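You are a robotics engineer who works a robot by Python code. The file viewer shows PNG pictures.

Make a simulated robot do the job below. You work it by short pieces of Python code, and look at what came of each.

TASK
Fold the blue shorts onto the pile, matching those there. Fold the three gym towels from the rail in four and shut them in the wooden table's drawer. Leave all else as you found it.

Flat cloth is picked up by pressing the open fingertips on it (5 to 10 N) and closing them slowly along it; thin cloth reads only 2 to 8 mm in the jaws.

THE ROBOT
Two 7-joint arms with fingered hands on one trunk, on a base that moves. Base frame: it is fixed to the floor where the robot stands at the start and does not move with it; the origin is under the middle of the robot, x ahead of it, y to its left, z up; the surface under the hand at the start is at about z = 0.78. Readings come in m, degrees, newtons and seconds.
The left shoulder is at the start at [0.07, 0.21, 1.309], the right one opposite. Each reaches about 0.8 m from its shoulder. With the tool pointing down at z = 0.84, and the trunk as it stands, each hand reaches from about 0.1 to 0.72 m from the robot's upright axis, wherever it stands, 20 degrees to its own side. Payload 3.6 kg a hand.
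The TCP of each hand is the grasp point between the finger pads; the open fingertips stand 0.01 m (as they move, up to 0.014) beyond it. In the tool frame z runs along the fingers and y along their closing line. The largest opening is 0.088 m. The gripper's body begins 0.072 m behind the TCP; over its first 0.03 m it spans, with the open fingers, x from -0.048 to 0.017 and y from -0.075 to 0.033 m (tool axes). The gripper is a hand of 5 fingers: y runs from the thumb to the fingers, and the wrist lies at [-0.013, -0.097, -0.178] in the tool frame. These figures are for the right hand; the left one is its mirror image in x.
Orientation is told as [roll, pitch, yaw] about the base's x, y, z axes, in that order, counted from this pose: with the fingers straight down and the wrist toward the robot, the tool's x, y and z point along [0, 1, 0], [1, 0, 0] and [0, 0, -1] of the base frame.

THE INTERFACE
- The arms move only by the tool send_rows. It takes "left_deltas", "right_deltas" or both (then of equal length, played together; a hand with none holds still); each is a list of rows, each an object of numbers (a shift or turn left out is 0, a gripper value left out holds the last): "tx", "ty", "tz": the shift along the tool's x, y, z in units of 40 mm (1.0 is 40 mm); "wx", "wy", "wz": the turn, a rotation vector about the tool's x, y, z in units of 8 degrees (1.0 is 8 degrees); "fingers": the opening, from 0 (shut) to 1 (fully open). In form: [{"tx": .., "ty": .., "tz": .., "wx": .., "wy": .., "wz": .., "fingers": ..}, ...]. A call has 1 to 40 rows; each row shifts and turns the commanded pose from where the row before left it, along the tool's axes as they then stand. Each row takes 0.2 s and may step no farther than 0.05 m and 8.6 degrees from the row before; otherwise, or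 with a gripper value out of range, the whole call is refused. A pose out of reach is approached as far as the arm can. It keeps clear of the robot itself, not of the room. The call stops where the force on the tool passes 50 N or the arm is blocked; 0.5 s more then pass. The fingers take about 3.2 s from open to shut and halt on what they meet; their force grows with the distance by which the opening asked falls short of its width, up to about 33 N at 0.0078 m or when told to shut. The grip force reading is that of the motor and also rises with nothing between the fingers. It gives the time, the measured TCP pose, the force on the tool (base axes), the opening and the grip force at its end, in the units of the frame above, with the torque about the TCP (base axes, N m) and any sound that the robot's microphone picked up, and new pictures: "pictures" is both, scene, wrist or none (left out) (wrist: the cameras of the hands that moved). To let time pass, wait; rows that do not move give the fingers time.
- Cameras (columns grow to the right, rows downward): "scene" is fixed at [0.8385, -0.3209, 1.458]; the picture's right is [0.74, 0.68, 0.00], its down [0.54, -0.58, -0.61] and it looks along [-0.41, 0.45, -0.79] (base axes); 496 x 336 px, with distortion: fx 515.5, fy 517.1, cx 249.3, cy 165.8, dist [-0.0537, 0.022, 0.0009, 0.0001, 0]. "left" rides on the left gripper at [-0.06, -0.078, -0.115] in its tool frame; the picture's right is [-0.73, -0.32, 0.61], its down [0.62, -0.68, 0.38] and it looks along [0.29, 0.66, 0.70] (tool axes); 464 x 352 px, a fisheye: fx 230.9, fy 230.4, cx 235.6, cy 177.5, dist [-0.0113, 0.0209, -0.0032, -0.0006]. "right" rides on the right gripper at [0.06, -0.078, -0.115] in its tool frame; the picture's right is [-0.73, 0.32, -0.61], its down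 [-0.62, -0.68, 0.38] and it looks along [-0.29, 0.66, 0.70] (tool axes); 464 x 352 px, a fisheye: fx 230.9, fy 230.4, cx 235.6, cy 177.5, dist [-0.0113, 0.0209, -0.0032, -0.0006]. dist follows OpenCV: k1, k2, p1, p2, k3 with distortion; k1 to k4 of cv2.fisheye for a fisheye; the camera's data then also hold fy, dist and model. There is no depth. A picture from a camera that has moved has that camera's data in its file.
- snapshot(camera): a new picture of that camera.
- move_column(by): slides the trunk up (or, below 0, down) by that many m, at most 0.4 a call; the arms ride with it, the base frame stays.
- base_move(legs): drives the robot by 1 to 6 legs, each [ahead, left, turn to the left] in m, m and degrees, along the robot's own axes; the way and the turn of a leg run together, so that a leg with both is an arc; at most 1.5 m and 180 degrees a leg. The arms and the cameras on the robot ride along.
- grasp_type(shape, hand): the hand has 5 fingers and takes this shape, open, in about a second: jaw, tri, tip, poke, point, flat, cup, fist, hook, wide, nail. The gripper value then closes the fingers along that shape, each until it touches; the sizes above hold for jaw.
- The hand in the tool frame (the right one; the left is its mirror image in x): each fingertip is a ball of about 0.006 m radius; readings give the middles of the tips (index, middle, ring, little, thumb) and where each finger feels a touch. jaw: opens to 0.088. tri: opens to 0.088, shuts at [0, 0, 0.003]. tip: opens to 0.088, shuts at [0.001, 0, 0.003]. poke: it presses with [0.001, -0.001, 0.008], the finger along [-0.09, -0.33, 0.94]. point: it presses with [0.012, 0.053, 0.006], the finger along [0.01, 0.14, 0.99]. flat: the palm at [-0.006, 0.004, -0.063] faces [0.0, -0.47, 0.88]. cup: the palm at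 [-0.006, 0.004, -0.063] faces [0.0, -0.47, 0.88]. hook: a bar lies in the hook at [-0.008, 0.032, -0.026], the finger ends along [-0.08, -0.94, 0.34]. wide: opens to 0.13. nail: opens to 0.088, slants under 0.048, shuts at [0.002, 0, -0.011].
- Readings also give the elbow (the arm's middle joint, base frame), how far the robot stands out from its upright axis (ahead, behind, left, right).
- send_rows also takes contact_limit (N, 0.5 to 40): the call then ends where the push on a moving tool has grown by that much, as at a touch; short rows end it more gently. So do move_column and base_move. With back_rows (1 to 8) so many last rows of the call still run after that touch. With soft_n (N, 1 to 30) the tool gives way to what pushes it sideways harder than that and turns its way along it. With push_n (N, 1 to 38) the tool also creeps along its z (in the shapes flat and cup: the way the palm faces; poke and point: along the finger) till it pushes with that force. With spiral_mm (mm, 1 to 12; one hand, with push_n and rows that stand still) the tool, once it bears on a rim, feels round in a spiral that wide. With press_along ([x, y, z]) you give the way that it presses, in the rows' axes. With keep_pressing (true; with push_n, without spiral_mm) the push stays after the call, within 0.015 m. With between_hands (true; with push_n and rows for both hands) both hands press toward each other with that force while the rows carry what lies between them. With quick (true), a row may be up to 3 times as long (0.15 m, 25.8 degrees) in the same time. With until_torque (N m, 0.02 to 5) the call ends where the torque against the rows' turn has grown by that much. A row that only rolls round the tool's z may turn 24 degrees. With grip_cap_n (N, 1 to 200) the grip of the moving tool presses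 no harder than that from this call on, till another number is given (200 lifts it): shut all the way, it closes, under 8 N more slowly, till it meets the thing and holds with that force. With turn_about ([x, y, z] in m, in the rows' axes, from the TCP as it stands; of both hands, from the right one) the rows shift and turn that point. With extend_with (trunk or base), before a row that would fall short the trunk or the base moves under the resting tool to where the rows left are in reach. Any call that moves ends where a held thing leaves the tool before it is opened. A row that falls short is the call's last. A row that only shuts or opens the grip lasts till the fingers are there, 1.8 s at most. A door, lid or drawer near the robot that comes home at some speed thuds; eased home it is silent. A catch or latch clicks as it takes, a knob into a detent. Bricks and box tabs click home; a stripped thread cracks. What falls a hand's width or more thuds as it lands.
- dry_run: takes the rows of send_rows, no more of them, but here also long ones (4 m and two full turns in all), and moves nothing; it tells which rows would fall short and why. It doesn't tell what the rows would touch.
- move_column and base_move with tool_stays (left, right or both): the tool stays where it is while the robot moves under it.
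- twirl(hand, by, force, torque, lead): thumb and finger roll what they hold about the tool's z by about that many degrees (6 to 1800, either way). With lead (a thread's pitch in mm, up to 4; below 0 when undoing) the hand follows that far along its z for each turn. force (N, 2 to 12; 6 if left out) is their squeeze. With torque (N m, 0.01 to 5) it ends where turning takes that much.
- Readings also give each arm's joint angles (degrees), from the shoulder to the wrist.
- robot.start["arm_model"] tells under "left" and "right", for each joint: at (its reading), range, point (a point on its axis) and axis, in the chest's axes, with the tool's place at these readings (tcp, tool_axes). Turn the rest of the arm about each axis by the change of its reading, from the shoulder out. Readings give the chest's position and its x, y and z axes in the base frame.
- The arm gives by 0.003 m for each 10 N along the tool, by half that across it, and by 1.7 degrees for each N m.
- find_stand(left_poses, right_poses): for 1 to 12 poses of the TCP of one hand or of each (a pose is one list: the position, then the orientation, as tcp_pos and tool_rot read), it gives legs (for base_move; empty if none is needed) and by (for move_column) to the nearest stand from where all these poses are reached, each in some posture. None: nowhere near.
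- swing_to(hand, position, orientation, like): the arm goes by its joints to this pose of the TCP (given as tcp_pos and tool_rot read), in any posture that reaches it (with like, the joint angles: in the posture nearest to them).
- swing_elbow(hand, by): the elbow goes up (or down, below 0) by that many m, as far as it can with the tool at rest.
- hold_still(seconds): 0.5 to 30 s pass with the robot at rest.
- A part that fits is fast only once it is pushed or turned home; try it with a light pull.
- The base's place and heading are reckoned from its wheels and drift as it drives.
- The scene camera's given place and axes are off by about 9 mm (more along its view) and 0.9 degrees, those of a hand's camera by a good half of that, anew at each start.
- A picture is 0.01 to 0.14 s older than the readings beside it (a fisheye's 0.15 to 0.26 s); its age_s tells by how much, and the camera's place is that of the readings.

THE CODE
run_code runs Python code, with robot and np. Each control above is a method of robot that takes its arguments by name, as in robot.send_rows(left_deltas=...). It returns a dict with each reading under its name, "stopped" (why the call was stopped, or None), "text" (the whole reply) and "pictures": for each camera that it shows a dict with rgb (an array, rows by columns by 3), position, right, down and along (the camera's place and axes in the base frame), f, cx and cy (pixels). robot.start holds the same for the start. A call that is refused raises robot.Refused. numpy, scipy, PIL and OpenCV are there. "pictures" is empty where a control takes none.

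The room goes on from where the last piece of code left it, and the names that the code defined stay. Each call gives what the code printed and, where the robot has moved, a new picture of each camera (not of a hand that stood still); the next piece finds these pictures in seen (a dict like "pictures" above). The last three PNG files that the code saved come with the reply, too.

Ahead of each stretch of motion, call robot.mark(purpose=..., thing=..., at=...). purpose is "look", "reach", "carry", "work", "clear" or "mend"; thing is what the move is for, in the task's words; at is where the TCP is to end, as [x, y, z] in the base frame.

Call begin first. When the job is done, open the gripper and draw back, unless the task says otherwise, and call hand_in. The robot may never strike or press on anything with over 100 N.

Request:
begin()

```text
The code runs in /workdir/runs/start0.
t: 0.0
left_tcp_pos: [0.4444, 0.1806, 0.9298]
left_tool_rot: [0.0, 0.1, -0.1]
left_contact_force: [0.0, 0.0, 0.0]
left_wrist_torque: [0.0, 0.0, 0.0]
left_width: 0.0878
left_gripper_force: 0.1
left_shape: jaw
left_fingertips: [[-0.0046, 0.049, 0.0025], [0.0088, 0.0506, 0.0031], [0.0227, 0.0501, 0.0], [0.0357, 0.0474, -0.0159], [-0.0007, -0.0495, 0.0002]]
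left_joint angles: [43.1, 55.2, -77.3, 122.0, 17.7, -69.1, 75.9]
left_elbow: [0.21, 0.446, 1.169]
right_tcp_pos: [0.4264, -0.2184, 0.9001]
right_tool_rot: [0.0, 0.0, 0.1]
right_contact_force: [0.0, 0.0, 0.0]
right_wrist_torque: [0.0, 0.0, 0.0]
right_width: 0.0878
right_gripper_force: 0.1
right_shape: jaw
right_fingertips: [[0.0053, 0.0495, 0.0017], [-0.0088, 0.0507, 0.0026], [-0.0229, 0.0501, 0.0003], [-0.0362, 0.0484, -0.0159], [0.0004, -0.0495, 0.0012]]
right_joint angles: [4.2, 47.7, -35.3, 120.8, 12.2, -66.4, 51.0]
right_elbow: [0.11, -0.426, 1.093]
trunk travel left (down, up): [-0.845, 0.095]
robot x, y, heading: [0.0033, 0.0032, 0.1]
stands out: [0.51, 0.27, 0.51, 0.5]
chest position: [0.0025, 0.0, 1.3088]
chest axes: [[1.0, 0.0, -0.0019], [0.0, 1.0, 0.0], [0.0019, 0.0, 1.0]]
at 0 s; pictures: scene, right, left
```

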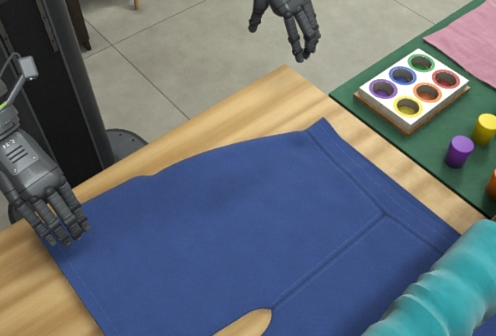

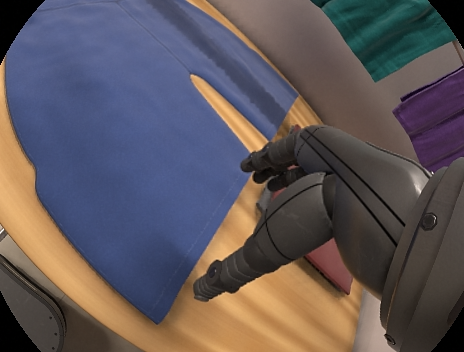

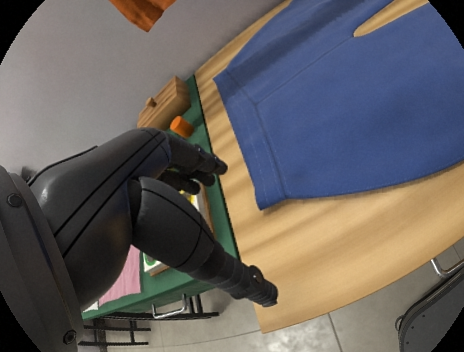

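```python
import cv2, json
from PIL import Image
s=robot.start
print(s.keys())
for k,v in s.items():
    if k not in ('pictures','text'): print(k, v)
for k,p in s['pictures'].items():
    print(k,{a:(b if a!='rgb' else b.shape) for a,b in p.items()})
def save(p,name,sc=3):
    im=Image.fromarray(np.asarray(p['rgb']).astype(np.uint8)); im=im.resize((im.width*sc,im.height*sc),Image.LANCZOS); im.save(name)
for k,p in s['pictures'].items(): save(p,k+'.png')
```

```text
dict_keys(['stopped', 'text', 't', 'left_tcp_pos', 'left_tool_rot', 'left_contact_force', 'left_wrist_torque', 'left_width', 'left_gripper_force', 'left_shape', 'left_fingertips', 'left_joint angles', 'left_elbow', 'right_tcp_pos', 'right_tool_rot', 'right_contact_force', 'right_wrist_torque', 'right_width', 'right_gripper_force', 'right_shape', 'right_fingertips', 'right_joint angles', 'right_elbow', 'trunk travel left (down, up)', 'robot x, y, heading', 'stands out', 'chest position', 'chest axes', 'pictures', 'arm_model'])
stopped None
t 0.0
left_tcp_pos [0.4444, 0.1806, 0.9298]
left_tool_rot [0.0, 0.1, -0.1]
left_contact_force [0.0, 0.0, 0.0]
left_wrist_torque [0.0, 0.0, 0.0]
left_width 0.0878
left_gripper_force 0.1
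left_shape jaw
left_fingertips [[-0.0046, 0.049, 0.0025], [0.0088, 0.0506, 0.0031], [0.0227, 0.0501, 0.0], [0.0357, 0.0474, -0.0159], [-0.0007, -0.0495, 0.0002]]
left_joint angles [43.1, 55.2, -77.3, 122.0, 17.7, -69.1, 75.9]
left_elbow [0.21, 0.446, 1.169]
right_tcp_pos [0.4264, -0.2184, 0.9001]
right_tool_rot [0.0, 0.0, 0.1]
right_contact_force [0.0, 0.0, 0.0]
right_wrist_torque [0.0, 0.0, 0.0]
right_width 0.0878
right_gripper_force 0.1
right_shape jaw
right_fingertips [[0.0053, 0.0495, 0.0017], [-0.0088, 0.0507, 0.0026], [-0.0229, 0.0501, 0.0003], [-0.0362, 0.0484, -0.0159], [0.0004, -0.0495, 0.0012]]
right_joint angles [4.2, 47.7, -35.3, 120.8, 12.2, -66.4, 51.0]
right_elbow [0.11, -0.426, 1.093]
trunk travel left (down, up) [-0.845, 0.095]
robot x, y, heading [0.0033, 0.0032, 0.1]
stands out [0.51, 0.27, 0.51, 0.5]
chest position [0.0025, 0.0, 1.3088]
chest axes [[1.0, 0.0, -0.0019], [0.0, 1.0, 0.0], [0.0019, 0.0, 1.0]]
arm_model {'left': {'at': [43.13, 55.17, -77.27, 121.95, 17.68, -69.14, 75.92], 'range': [[-66.0, 170.0], [-23.0, 147.0], [-147.0, 147.0], [2.0, 144.0], [-164.0, 164.0], [-81.0, 81.0], [-172.0, 172.0]], 'point': [[0.0675, 0.1424, 0.0003], [0.0675, 0.2103, 0.0003], [0.1035, 0.2859, -0.038], [0.2082, 0.4459, -0.14], [0.2656, 0.3731, -0.1706], [0.3437, 0.1934, -0.1996], [0.3769, 0.1934, -0.2435]], 'axis': [[0.0, -1.0, 0.0], [0.7285, 0.0, 0.6851], [-0.3913, -0.8208, 0.4161], [-0.5867, -0.1258, -0.8], [-0.3945, 0.9071, 0.1467], [-0.7738, -0.2419, -0.5854], [-0.6036, 0.0011, 0.7973]], 'slides': [False, False, False, False, False, False, False], 'tcp': [0.4409, 0.1806, -0.3772], 'tool_axes': [[0.0018, 1.0, -0.0001], [1.0, -0.0018, 0.0022], [0.0022, -0.0001, -1.0]]}, 'right': {'at': [4.22, 47.74, -35.3, 120.82, 12.24, -66.44, 50.97], 'range': [[-66.0, 170.0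], [-23.0, 147.0], [-147.0, 147.0], [2.0, 144.0], [-164.0, 164.0], [-81.0, 81.0], [-172.0, 172.0]], 'point': [[0.0675, -0.1423, 0.0003], [0.0675, -0.2103, 0.0003], [0.0722, -0.2784, -0.0614], [0.1077, -0.426, -0.216], [0.1869, -0.3723, -0.2354], [0.3256, -0.2311, -0.2295], [0.3589, -0.2311, -0.2733]], 'axis': [[0.0, -1.0, 0.0], [-0.9971, 0.0, -0.0755], [0.0507, -0.7402, -0.6705], [0.5307, -0.5488, 0.6459], [0.7006, 0.7129, 0.0302], [0.6198, -0.6289, 0.4695], [0.6042, 0.0007, -0.7968]], 'slides': [False, False, False, False, False, False, False], 'tcp': [0.423, -0.2184, -0.407], 'tool_axes': [[-0.0014, 1.0, -0.0002], [1.0, 0.0014, 0.0031], [0.0031, -0.0002, -1.0]]}}
scene {'position': array([ 0.8385, -0.3209,  1.458 ]), 'right': array([0.7353, 0.6777, 0.    ]), 'down': array([ 0.5377, -0.5833, -0.6088]), 'along': array([-0.4126,  0.4477, -0.7933]), 'f': 515.5, 'cx': 249.3, 'cy': 165.8, 'fy': 517.1, 'dist': array([-0.0537,  0.022 ,  0.0009,  0.0001,  0.    ]), 'model': 'radial', 'age_s': 0.022, 'rgb': (336, 496, 3)}
right {'position': array([ 0.3492, -0.1592,  1.015 ]), 'right': array([ 0.3262, -0.7246,  0.6072]), 'down': array([-0.6787, -0.6266, -0.3831]), 'along': array([ 0.658 , -0.2871, -0.6962]), 'f': 230.9, 'cx': 235.6, 'cy': 177.5, 'fy': 230.4, 'dist': array([-0.0113,  0.0209, -0.0032, -0.0006]), 'model': 'fisheye', 'age_s': 0.175, 'rgb': (352, 464, 3)}
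left {'position': array([0.3668, 0.1214, 1.0457]), 'right': array([-0.3227, -0.7264, -0.6068]), 'down': array([-0.6824,  0.6228, -0.3826]), 'along': array([ 0.6558,  0.2906, -0.6967]), 'f': 230.9, 'cx': 235.6, 'cy': 177.5, 'fy': 230.4, 'dist': array([-0.0113,  0.0209, -0.0032, -0.0006]), 'model': 'fisheye', 'age_s': 0.239, 'rgb': (352, 464, 3)}
at 0 s; pictures: scene.png, right.png, left.png
```

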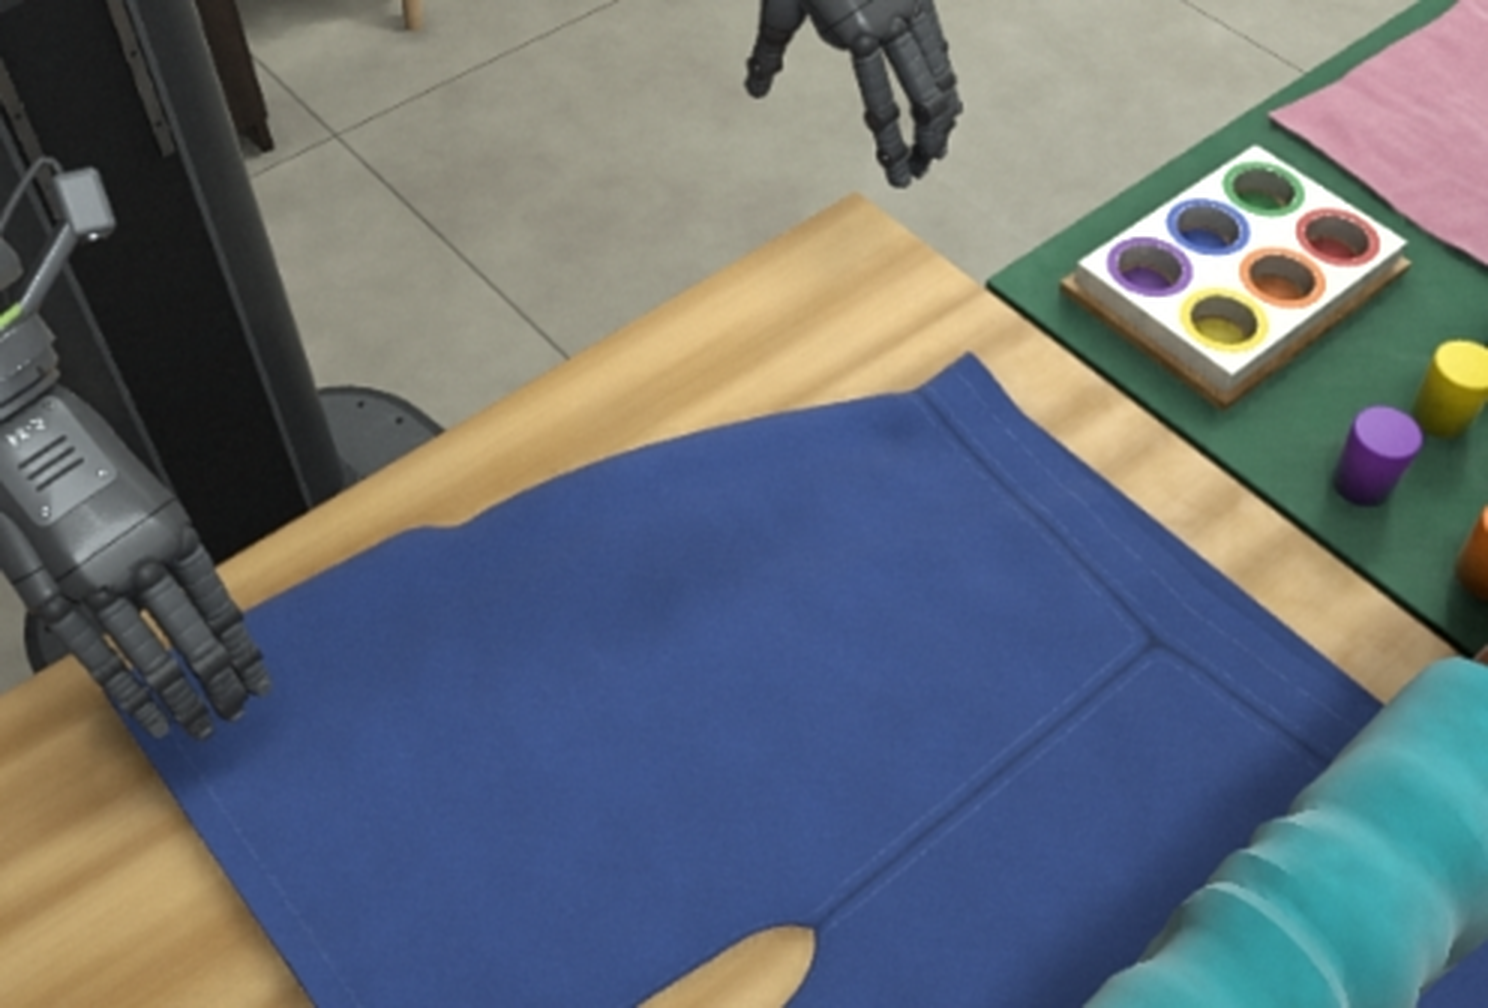

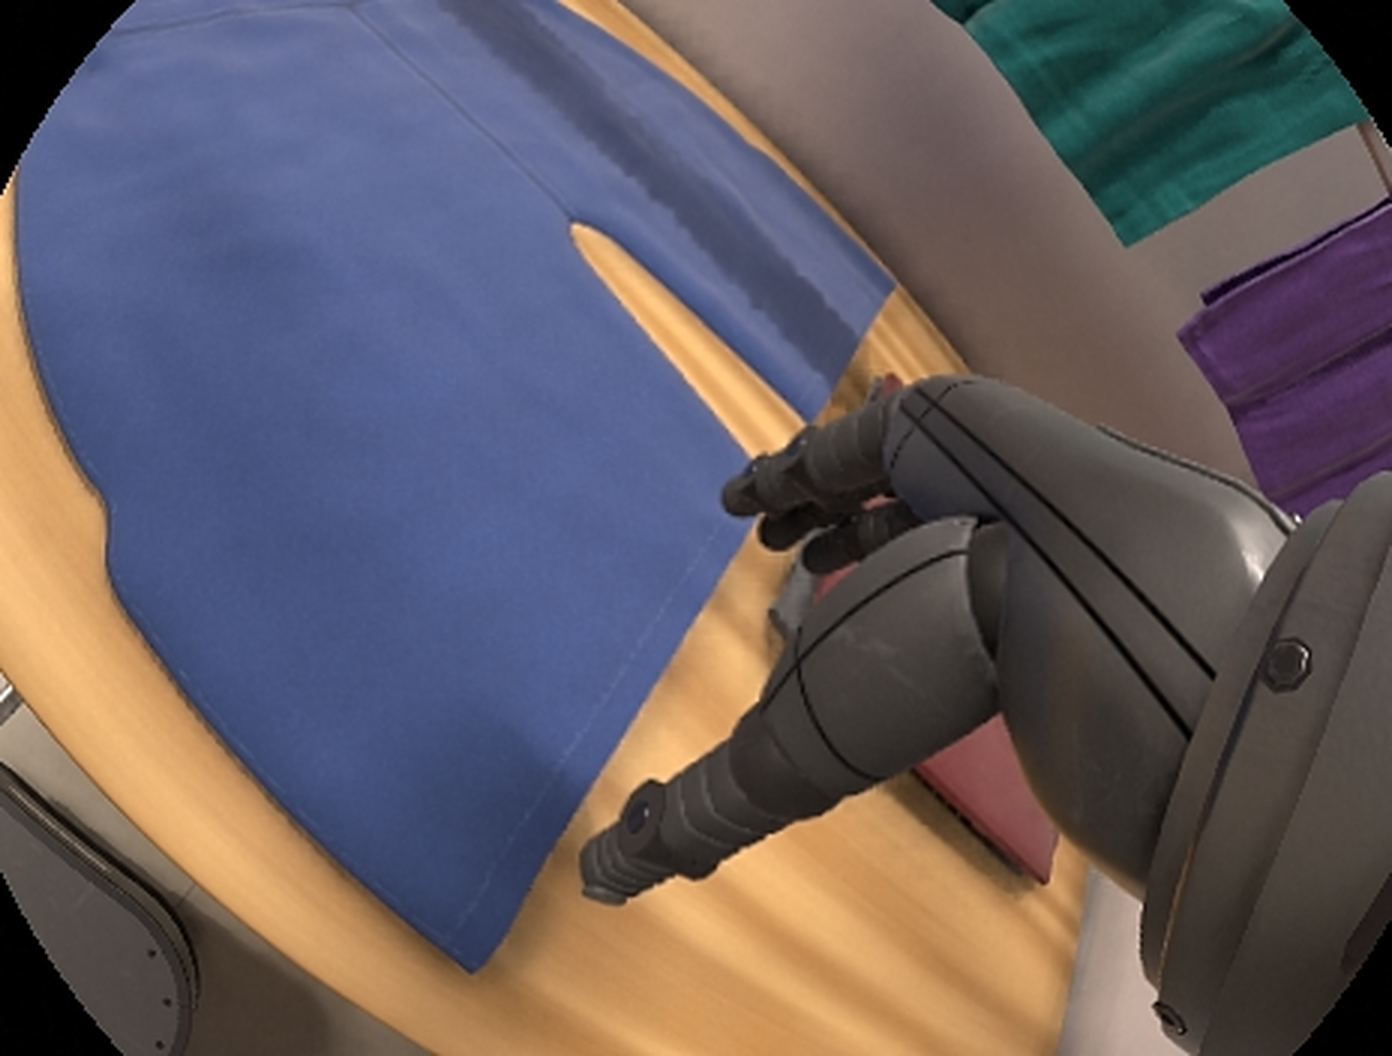

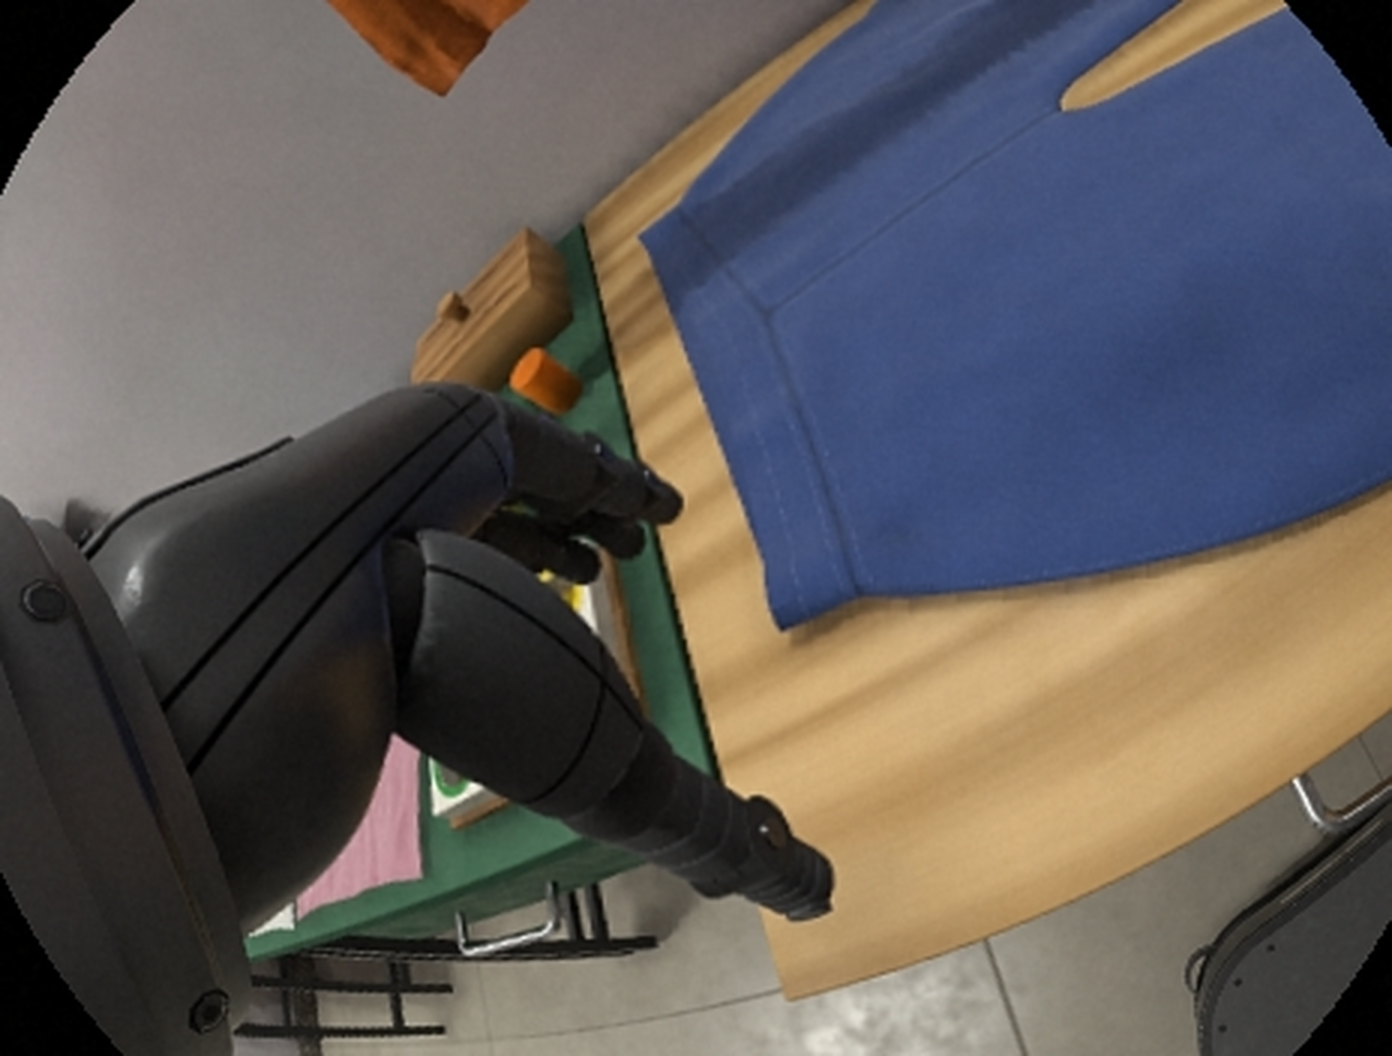

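```python
from scipy.spatial.transform import Rotation as Rot
from PIL import ImageDraw
def proj(p,P):
    P=np.asarray(P,float); d=P-np.asarray(p['position'])
    X=d@np.asarray(p['right']);Y=d@np.asarray(p['down']);Z=d@np.asarray(p['along'])
    k=p['dist']
    if p['model']=='fisheye':
        r=np.hypot(X,Y)+1e-12; th=np.arctan2(r,Z)
        td=th*(1+k[0]*th**2+k[1]*th**4+k[2]*th**6+k[3]*th**8)
        u=p['f']*td*X/r+p['cx']; v=p['fy']*td*Y/r+p['cy']; ok=th<1.25
    else:
        x=X/Z;y=Y/Z;r2=x*x+y*y; f=1+k[0]*r2+k[1]*r2**2+k[4]*r2**3
        u=p['f']*(x*f+2*k[2]*x*y+k[3]*(r2+2*x*x))+p['cx']; v=p['fy']*(y*f+k[2]*(r2+2*y*y)+2*k[3]*x*y)+p['cy']; ok=(Z>0)&(r2<1)
    return u,v,ok
def ray(p,u,v):
    x=(u-p['cx'])/p['f'];y=(v-p['cy'])/p['fy'];k=p['dist']
    if p['model']=='fisheye':
        td=np.hypot(x,y)+1e-12;th=td
        for _ in range(30): th=td/(1+k[0]*th**2+k[1]*th**4+k[2]*th**6+k[3]*th**8)
        d=np.array([np.sin(th)*x/td,np.sin(th)*y/td,np.cos(th)])
    else:
        a,b=x,y
        for _ in range(30):
            r2=a*a+b*b;f=1+k[0]*r2+k[1]*r2**2
            a=(x-2*k[2]*a*b-k[3]*(r2+2*a*a))/f;b=(y-k[2]*(r2+2*b*b)-2*k[3]*a*b)/f
        d=np.array([a,b,1.])
    D=d[0]*np.asarray(p['right'])+d[1]*np.asarray(p['down'])+d[2]*np.asarray(p['along'])
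    return D/np.linalg.norm(D)
def onp(p,u,v,val=0.78,ax=2):
    D=ray(p,u,v);o=np.asarray(p['position']);return o+D*(val-o[ax])/D[ax]
def tri(*obs):
    A=np.zeros((3,3));b=np.zeros(3)
    for p,u,v in obs:
        D=ray(p,u,v);M=np.eye(3)-np.outer(D,D);A+=M;b+=M@np.asarray(p['position'])
    X=np.linalg.solve(A,b)
    return X.round(4),[round(float(np.linalg.norm(np.cross(ray(p,u,v),X-p['position']))),4) for p,u,v in obs]
def samp(p,P):
    u,v,ok=proj(p,P); u=np.where(ok,u,-10).astype(np.float32);v=np.where(ok,v,-10).astype(np.float32)
    return cv2.remap(np.asarray(p['rgb']).astype(np.uint8),u,v,cv2.INTER_CUBIC)
def ortho(p,name,z=0.78,xr=(0.2,1.0),yr=(-0.8,0.5),ppm=1000,grid=0.1):
    xs=np.arange(xr[1],xr[0],-1/ppm);ys=np.arange(yr[1],yr[0],-1/ppm)
    Y,X=np.meshgrid(ys,xs);P=np.stack([X,Y,np.full_like(X,z)],-1)
    im=Image.fromarray(samp(p,P));d=ImageDraw.Draw(im,'RGBA')
    for x in np.arange(np.ceil(xr[0]/grid-1e-6)*grid,xr[1]+1e-6,grid):
        r=(xr[1]-x)*ppm;d.line([(0,r),(im.width,r)],fill=(255,255,255,70));d.text((2,r+1),'%.2f'%x,fill=(255,255,0))
    for y in np.arange(np.ceil(yr[0]/grid-1e-6)*grid,yr[1]+1e-6,grid):
        c=(yr[1]-y)*ppm;d.line([(c,0),(c,im.height)],fill=(255,255,255,70));d.text((c+2,2),'%.2f'%y,fill=(255,255,0))
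    if name: im.save(name)
    return im
def front(p,name,x=0.8,yr=(-0.8,0.5),zr=(0.7,1.5),ppm=1000,grid=0.1):
    zs=np.arange(zr[1],zr[0],-1/ppm);ys=np.arange(yr[1],yr[0],-1/ppm)
    Y,Z=np.meshgrid(ys,zs);P=np.stack([np.full_like(Y,x),Y,Z],-1)
    im=Image.fromarray(samp(p,P));d=ImageDraw.Draw(im,'RGBA')
    for z in np.arange(np.ceil(zr[0]/grid-1e-6)*grid,zr[1]+1e-6,grid):
        r=(zr[1]-z)*ppm;d.line([(0,r),(im.width,r)],fill=(255,255,255,70));d.text((2,r+1),'%.2f'%z,fill=(255,255,0))
    for y in np.arange(np.ceil(yr[0]/grid-1e-6)*grid,yr[1]+1e-6,grid):
        c=(yr[1]-y)*ppm;d.line([(c,0),(c,im.height)],fill=(255,255,255,70));d.text((c+2,2),'%.2f'%y,fill=(255,255,0))
    if name: im.save(name)
    return im
P0=s['pictures']
for k in P0: ortho(P0[k],'o_'+k+'.png')
```

```text
at 0 s; pictures: o_scene.png, o_right.png, o_left.png
```

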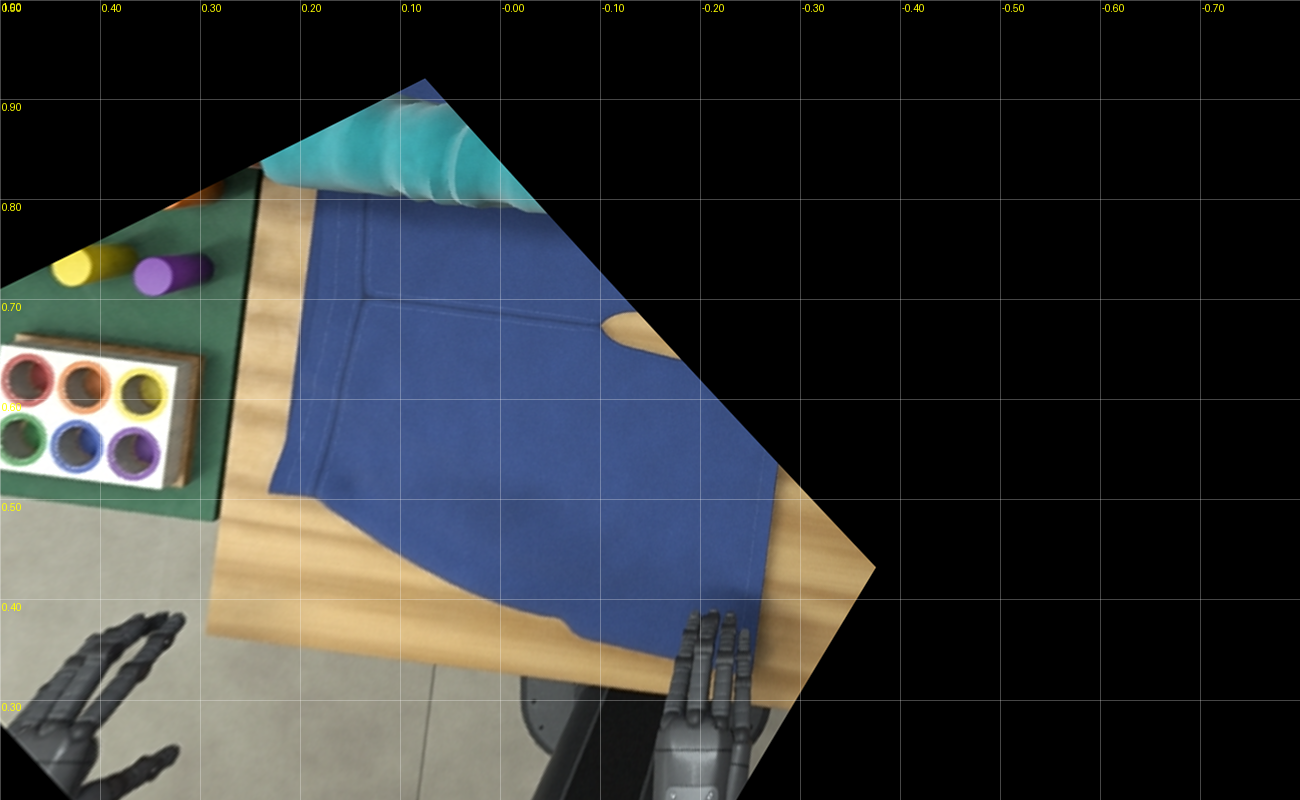

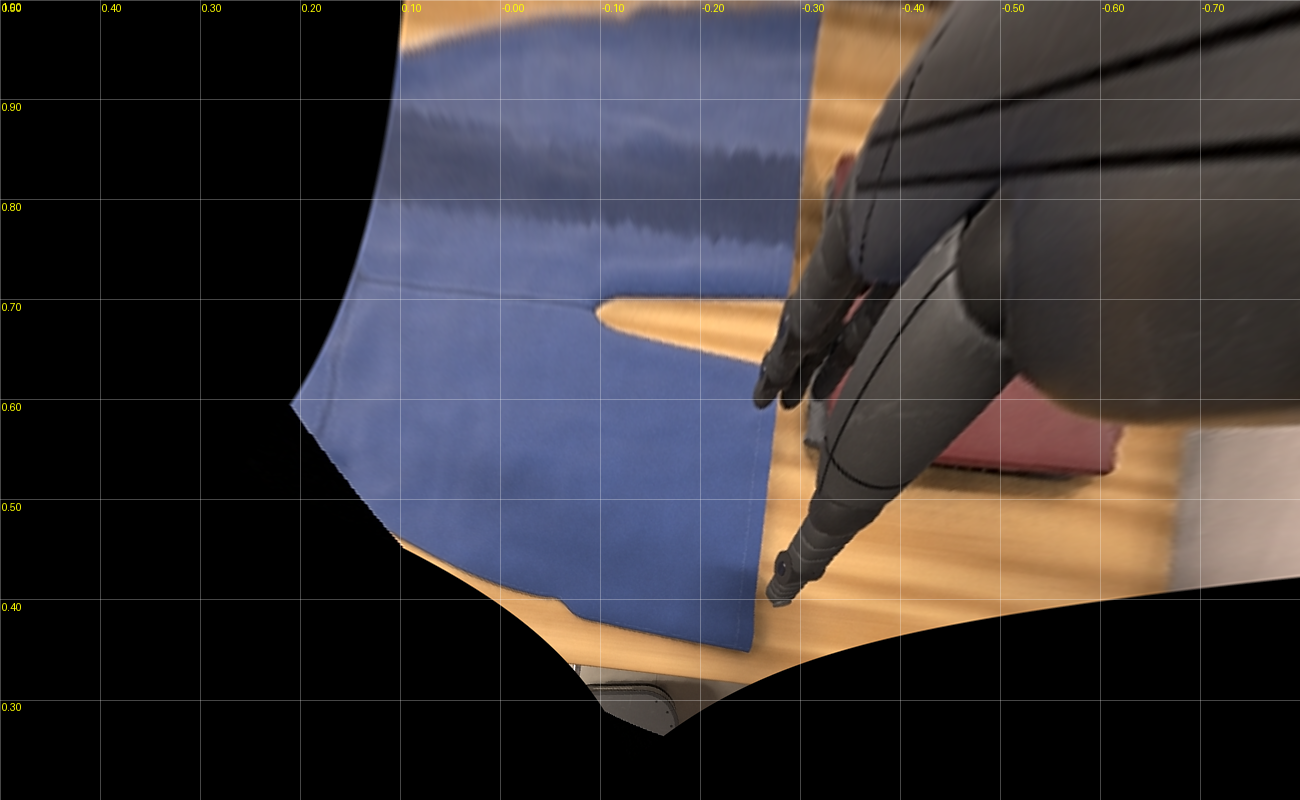

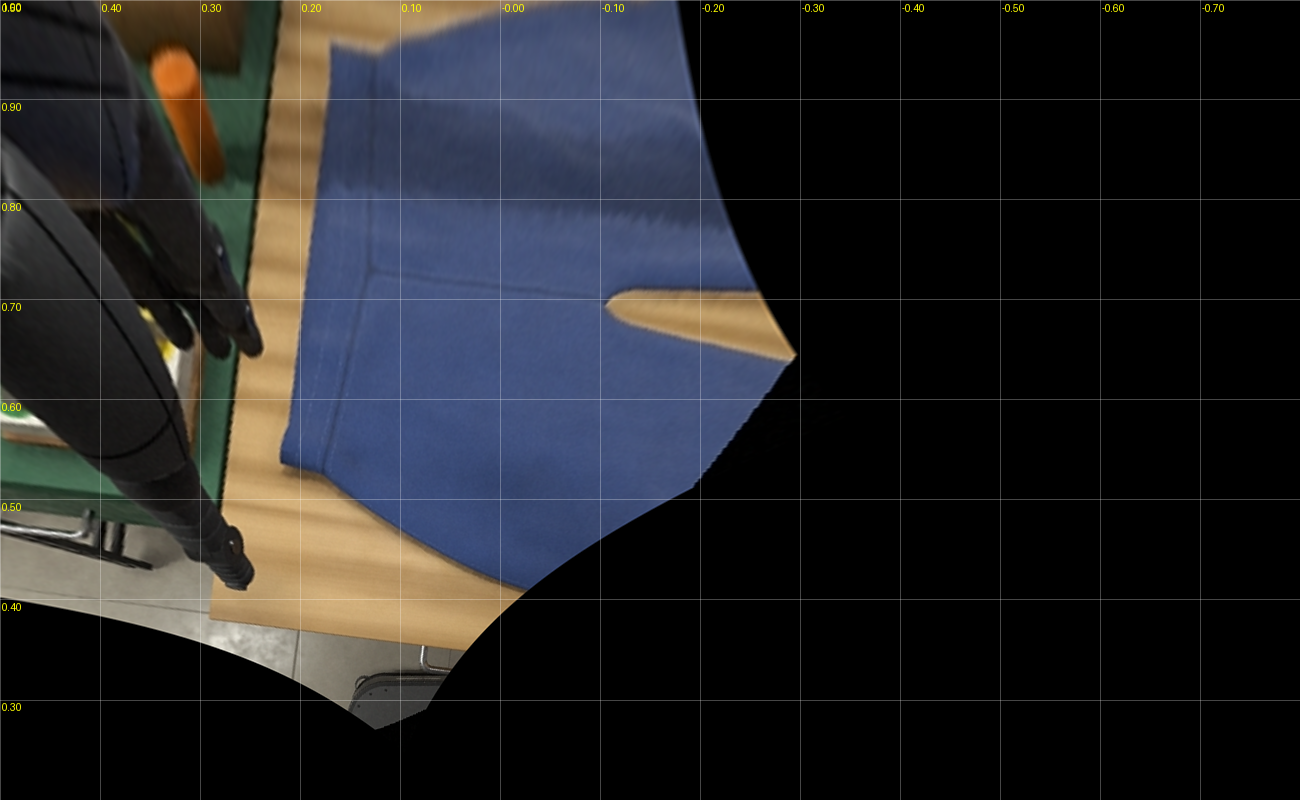

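```python
from scipy.spatial.transform import Slerp, RotationSpline
from scipy.interpolate import CubicSpline, PchipInterpolator
R0=np.array([[0,1,0],[1,0,0],[0,0,-1.]]).T
def RM(rpy): return Rot.from_euler('xyz',rpy,degrees=True).as_matrix()@R0
def RPY(R): return Rot.from_matrix(R@R0.T).as_euler('xyz',degrees=True)
ST=dict(s)
def upd(r):
    for k,v in r.items():
        if k not in('pictures',): ST[k]=v
    return r
def pose(h): return np.array(ST[h+'_tcp_pos'],float),RM(ST[h+'_tool_rot'])
def poses2rows(p,R,ps,Rs,fs=None):
    rows=[]
    for i,(q,Q) in enumerate(zip(ps,Rs)):
        t=R.T@(q-p)/0.04; w=np.degrees(Rot.from_matrix(R.T@Q).as_rotvec())/8
        row=dict(tx=float(t[0]),ty=float(t[1]),tz=float(t[2]),wx=float(w[0]),wy=float(w[1]),wz=float(w[2]))
        if fs is not None and fs[i] is not None: row['fingers']=float(np.clip(fs[i],0,1))
        rows.append(row);p,R=q,Q
    return rows
def ease(n,a=0.25):
    # trapezoid-like speed profile, returns n samples in (0,1]
    t=(np.arange(n)+0.5)/n; v=np.minimum(1,np.minimum(t,1-t)/a+0.15) if a>0 else np.ones(n)
    return np.cumsum(v)/v.sum()
def plan(wps,step=0.035,dang=6.5,a=0.2,n=None,start=None):
    """wps: {hand:[(pos,rpy or R or None,fingers or None),...]}, same count for both hands; smooth joint timing"""
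    H=list(wps);K=len(wps[H[0]]);D={}
    for h in H:
        p,R=start[h] if start else pose(h)
        P=[p];Rs=[R];F=[None]
        for w in wps[h]:
            P.append(P[-1] if w[0] is None else np.array(w[0],float))
            o=w[1] if len(w)>1 else None
            Rs.append(Rs[-1] if o is None else (np.array(o) if np.shape(o)==(3,3) else RM(o)))
            F.append(w[2] if len(w)>2 else None)
        D[h]=(np.array(P),Rs,F)
    seg=np.array([max(max(np.linalg.norm(D[h][0][i+1]-D[h][0][i])/step,np.degrees(Rot.from_matrix(D[h][1][i].T@D[h][1][i+1]).magnitude())/dang,0.05) for h in H) for i in range(K)])
    T=np.r_[0,np.cumsum(seg)]
    N=n or max(1,int(np.ceil(T[-1]/(1-a*0.75))))
    while True:
        ts=np.minimum(ease(N,a)*T[-1],T[-1]);out={};ok=True
        for h in H:
            P,Rs,F=D[h]
            ps=PchipInterpolator(T,P,axis=0)(ts)
            Q=Slerp(T,Rot.from_matrix(np.array(Rs)))(ts).as_matrix()
            fs=[F[min(K,int(np.searchsorted(T,t-1e-9)))] for t in ts]
            rows=poses2rows(P[0],Rs[0],ps,Q,fs);out[h+'_deltas']=rows
            for r in rows:
                if np.linalg.norm([r['tx'],r['ty'],r['tz']])*0.04>0.0495 or np.linalg.norm([r['wx'],r['wy'],r['wz']])*8>8.5: ok=False
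        if ok: return out
        N+=1
def brief(r=None):
    r=r or ST
    print('t',r.get('t'),'stopped:',r.get('stopped'),'base',r.get('robot x, y, heading'),'chest z',r.get('chest position',[0,0,0])[2])
    for h in('left','right'):
        print(' ',h,r.get(h+'_tcp_pos'),r.get(h+'_tool_rot'),'F',r.get(h+'_contact_force'),'w',r.get(h+'_width'),'gf',r.get(h+'_gripper_force'),'J',r.get(h+'_joint angles'),'el',r.get(h+'_elbow'))
    known=('t:','left_tcp','right_tcp','left_tool','right_tool','left_contact','right_contact','left_wrist','right_wrist','left_width','right_width','left_gripper','right_gripper','left_shape','right_shape','left_fingertips','right_fingertips','left_joint','right_joint','left_elbow','right_elbow','trunk','robot x','stands out','chest')
    for l in r.get('text','').split('\n'):
        if l.strip() and not l.startswith(known): print('  |',l)
def send(rows,quiet=False,**kw):
    n=len(next(iter(rows.values())));r=None
    for i in range(0,n,40):
        k2=dict(kw)
        if i+40<n: k2.pop('pictures',None)
        r=upd(robot.send_rows(**{k:v[i:i+40] for k,v in rows.items()},**k2))
        if r['stopped']: break
    if not quiet: brief(r)
    return r
def dry(rows):
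    r=robot.dry_run(**rows);print(r['text']);return r
def go(wps,step=0.035,dang=6.5,a=0.2,n=None,**kw): return send(plan(wps,step,dang,a,n),**kw)
rows=plan({'right':[([0.42,-0.47,1.05],[0,-15,-8])],'left':[([0.44,0.16,1.08],[0,-42,-8])]})
print(len(rows['left_deltas']));dry(rows)
# some triangulations
print('crotch',tri((P0['scene'],816/3,930/3),(P0['right'],571/3,226/3),(P0['left'],1061/3,106/3)))
print('waist c',tri((P0['scene'],1152/3,643/3),(P0['right'],352/3,8/3),(P0['left'],768/3,313/3)))
print('table corner',tri((P0['scene'],858/3,193/3),(P0['left'],787/3,1000/3)))
print('waist corner',tri((P0['scene'],968/3,351/3),(P0['left'],781/3,630/3)))
```

```text
10
every row is in reach
left fingertips at the last pose, as now bent (base frame): [[0.476, 0.15, 1.112], [0.479, 0.164, 1.112], [0.479, 0.178, 1.114], [0.469, 0.192, 1.125], [0.403, 0.165, 1.046]]
right fingertips at the last pose, as now bent (base frame): [[0.467, -0.472, 1.061], [0.466, -0.486, 1.061], [0.463, -0.499, 1.064], [0.456, -0.511, 1.079], [0.371, -0.463, 1.037]]
crotch (array([ 0.6801, -0.0994,  0.7877]), [0.003, 0.0037, 0.005])
waist c (array([0.7077, 0.1265, 0.7914]), [0.0018, 0.0032, 0.0037])
table corner (array([0.3803, 0.2801, 0.7958]), [0.0003, 0.0003])
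waist corner (array([0.5206, 0.21  , 0.806 ]), [0.0003, 0.0003])
at 0 s; pictures: scene
```

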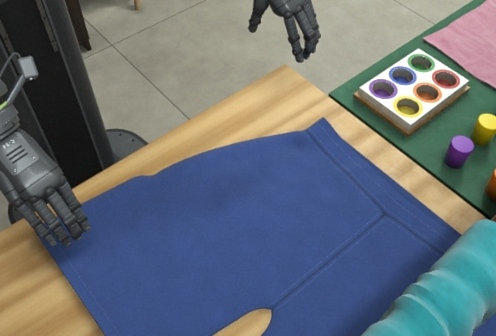

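```python
robot.mark(purpose='look',thing='the pile and the rail',at=[0.42,-0.47,1.05])
r=send(rows,pictures='both');P1=r['pictures']
save(P1['right'],'r.png');save(P1['left'],'l.png');ortho(P1['right'],'o.png',z=0.81,xr=(0.2,1.1),yr=(-0.9,0.4))
```

```text
t 3.4 stopped: None base [0.0033, 0.0032, 0.1] chest z 1.3091
  left [0.4388, 0.1599, 1.0803] [0.3, -41.9, -8.2] F [-0.9, 2.0, 0.6] w 0.0878 gf 0.1 J [34.0, 65.0, -74.7, 143.8, -31.9, -68.7, 89.1] el [0.163, 0.476, 1.185]
  right [0.4186, -0.4692, 1.0505] [0.1, -14.8, -8.1] F [-0.6, 0.6, 0.3] w 0.0878 gf 0.1 J [5.4, 113.0, -48.0, 121.3, -12.6, -22.1, 122.6] el [0.08, -0.501, 1.411]
  | left joints allow a turn about the tool's z of: [60.0, -70.0]
  | right joints allow a turn about the tool's z of: [120.0, -110.0]
at 3 s; pictures: scene, right, left, r.png, l.png, o.png
```

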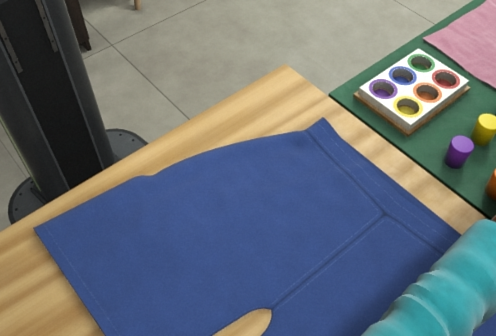

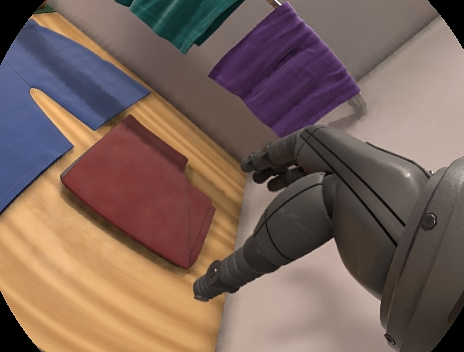

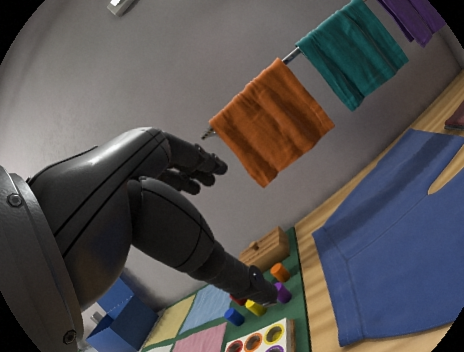

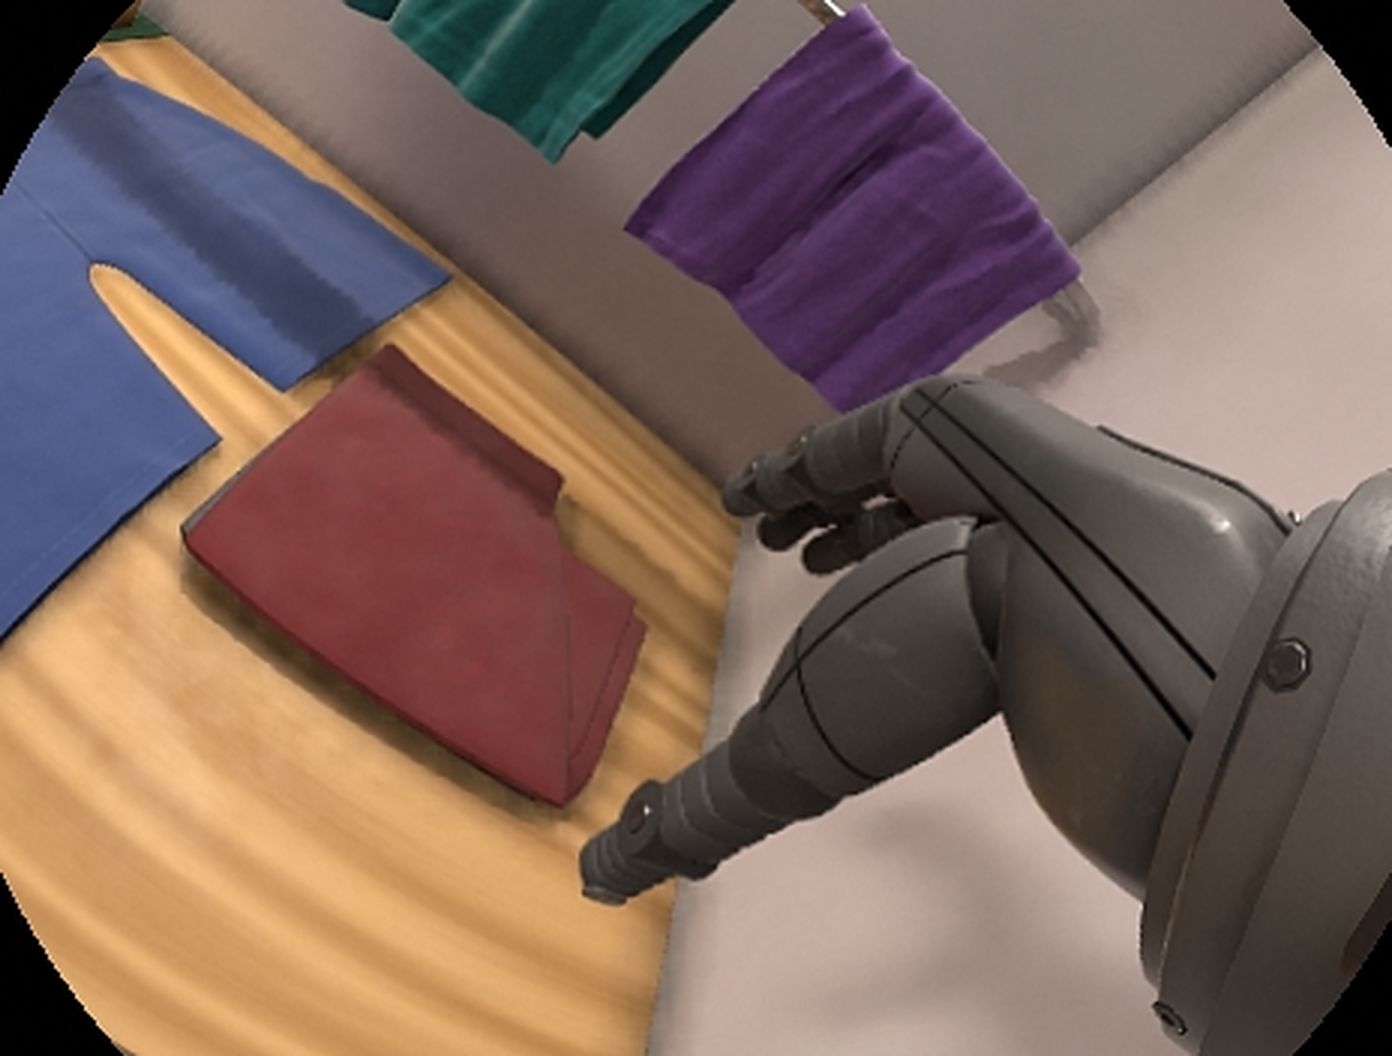

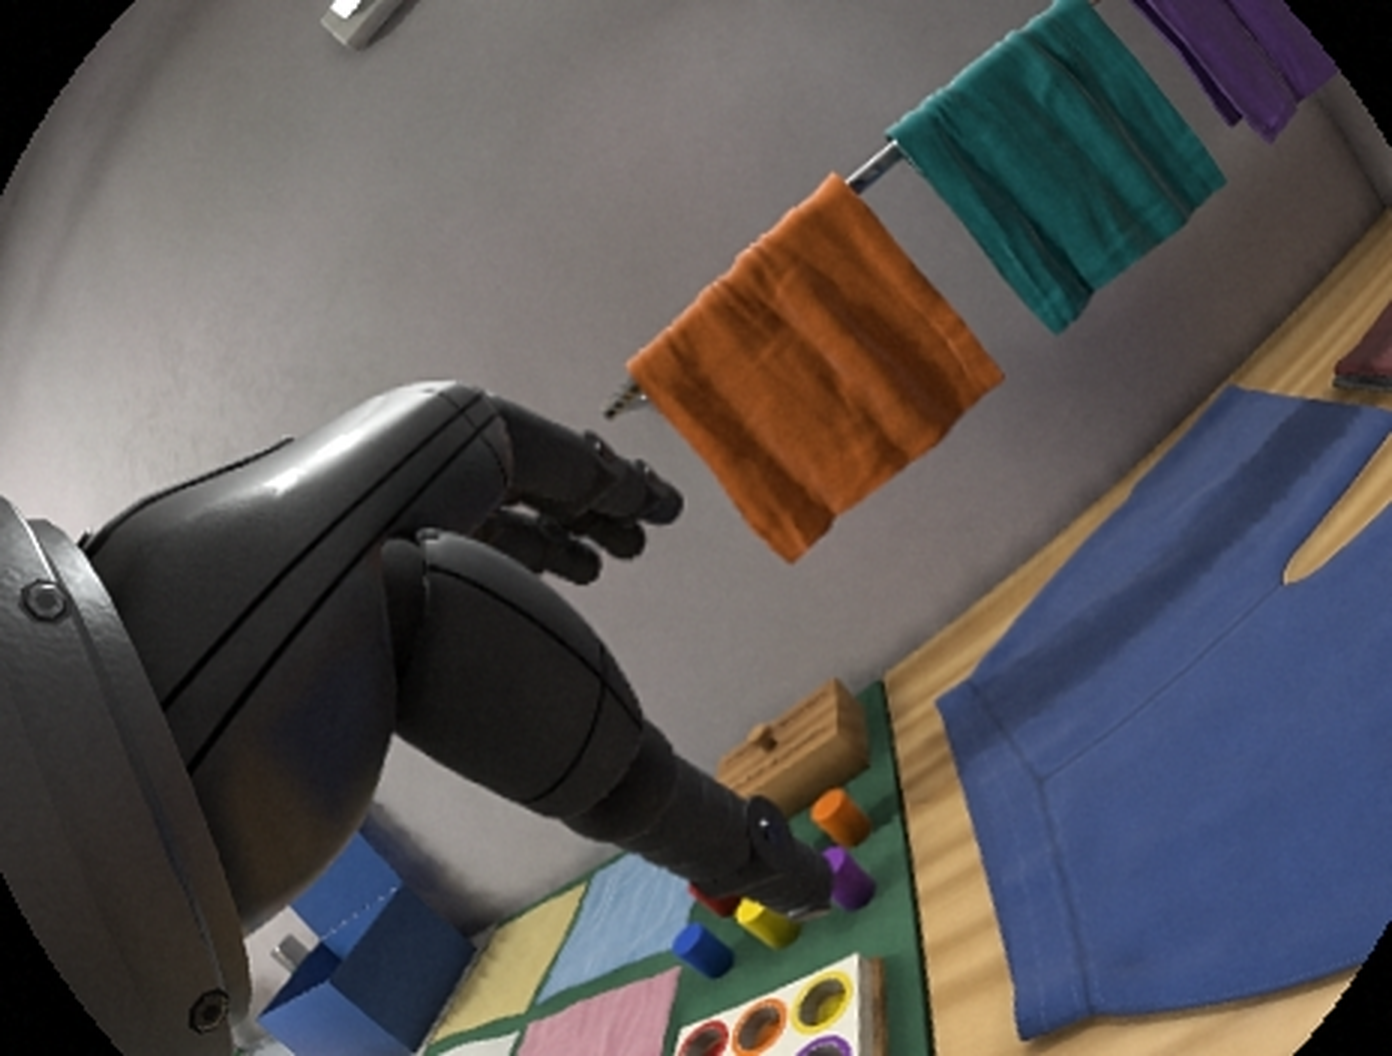

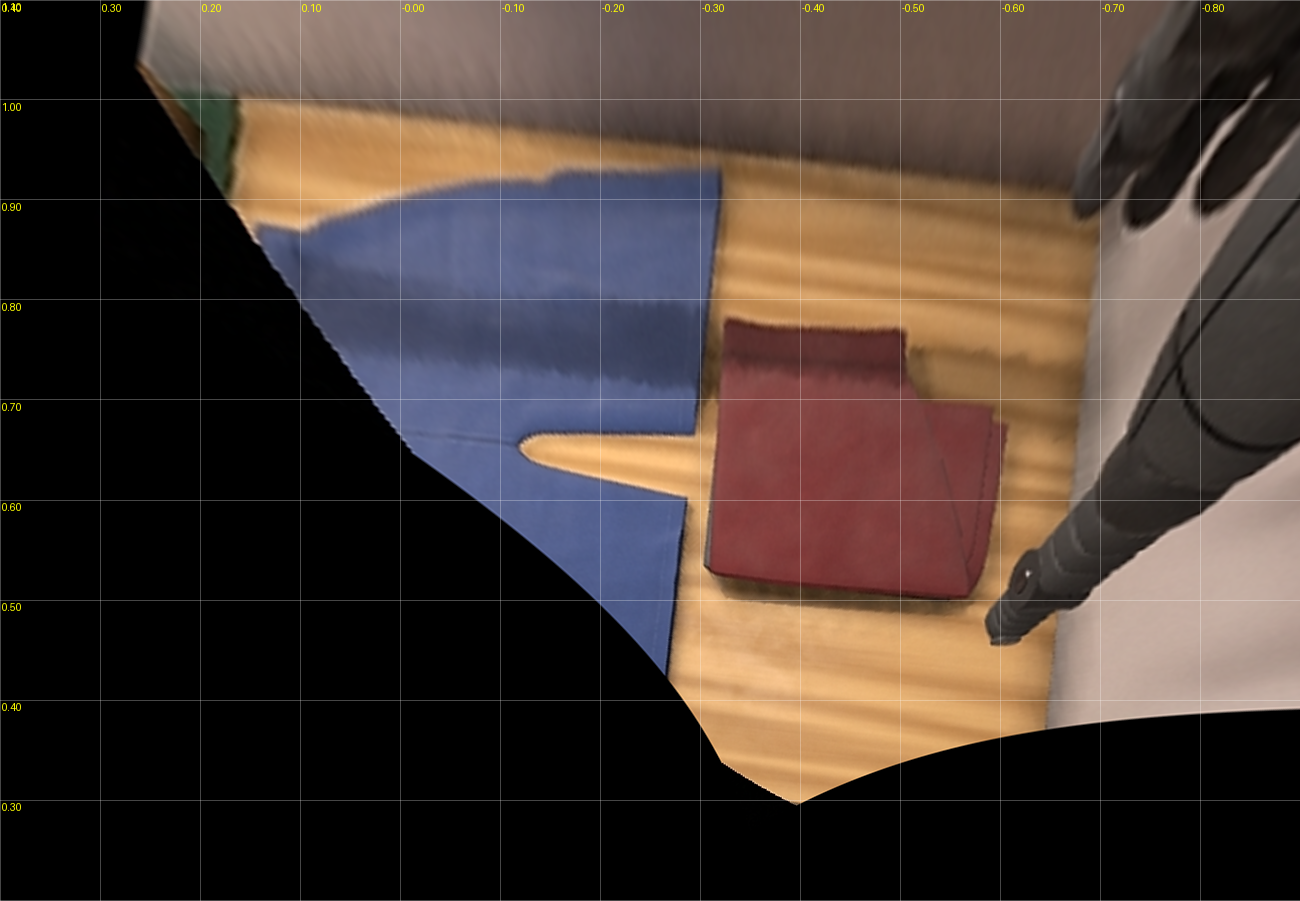

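```python
A=np.radians(-7.3)
def rz(a): return np.array([[np.cos(a),-np.sin(a),0],[np.sin(a),np.cos(a),0],[0,0,1]])
def T2B(p): return np.asarray(p,float)@rz(A).T
def B2T(p): return np.asarray(p,float)@rz(A)
def tcam(p):
    q=dict(p)
    for k in('position','right','down','along'): q[k]=B2T(p[k])
    return q
S0,L0,Rr0=[tcam(P0[k]) for k in('scene','left','right')];L1,Rr1=tcam(P1['left']),tcam(P1['right'])
S1=tcam(seen['scene'])
def t3(*o): return tri(*[(p,u/3,v/3) for p,u,v in o])
print('teal R corner',t3((Rr0,1128,246),(Rr1,557,164),(L1,1226,181)))
print('teal L corner',t3((Rr1,388,22),(L1,1059,335)))
print('purple L corner',t3((Rr0,1177,334),(Rr1,624,230),(L1,1270,142)))
print('orange corner',t3((L0,443,96),(L1,794,563)))
print('far hem',t3((Rr0,897,288),(Rr1,454,279),(L1,1230,386)))
print('far waist',t3((L0,638,237),(L1,937,704)))
print('crotch',t3((Rr0,571,226),(Rr1,90,268),(L1,1284,580),(L0,1061,106)))
print('table back left',t3((L0,584,222),(L1,885,680)))
print('pile near right',t3((Rr0,1046,884),(Rr1,566,806)))
print('pile far left',t3((Rr0,893,375),(Rr1,393,344)))
print('near waist',t3((L0,781,630),(L1,1020,1040),(S0,968,351)))
front(L1,'f_l.png',x=0.83,yr=(-0.6,0.7),zr=(0.75,1.45));front(Rr1,'f_r.png',x=0.83,yr=(-0.6,0.7),zr=(0.75,1.45))
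im=Image.fromarray(P1['right']['rgb']).crop((45,100,235,285));im.resize((im.width*6,im.height*6),Image.LANCZOS).save('c.png')
```

```text
teal R corner (array([ 0.8428, -0.2439,  1.    ]), [0.0039, 0.0022, 0.0039])
teal L corner (array([ 0.902 , -0.0316,  0.9886]), [0.0014, 0.0014])
purple L corner (array([ 0.8354, -0.3122,  0.9981]), [0.0049, 0.0028, 0.0057])
orange corner (array([0.8182, 0.279 , 1.005 ]), [0.0013, 0.0013])
far hem (array([ 0.9901, -0.196 ,  0.7942]), [0.0039, 0.002, 0.0041])
far waist (array([0.7752, 0.2571, 0.8477]), [0.0008, 0.0008])
crotch (array([ 0.6864, -0.0118,  0.7871]), [0.0026, 0.0057, 0.0027, 0.0059])
table back left (array([0.9431, 0.3164, 0.8184]), [0.0006, 0.0006])
pile near right (array([ 0.5825, -0.5079,  0.7972]), [0.0009, 0.0009])
pile far left (array([ 0.8301, -0.2231,  0.8015]), [0.0009, 0.0009])
near waist (array([0.4887, 0.2751, 0.8039]), [0.0018, 0.0022, 0.001])
at 3 s; pictures: f_l.png, f_r.png, c.png
```

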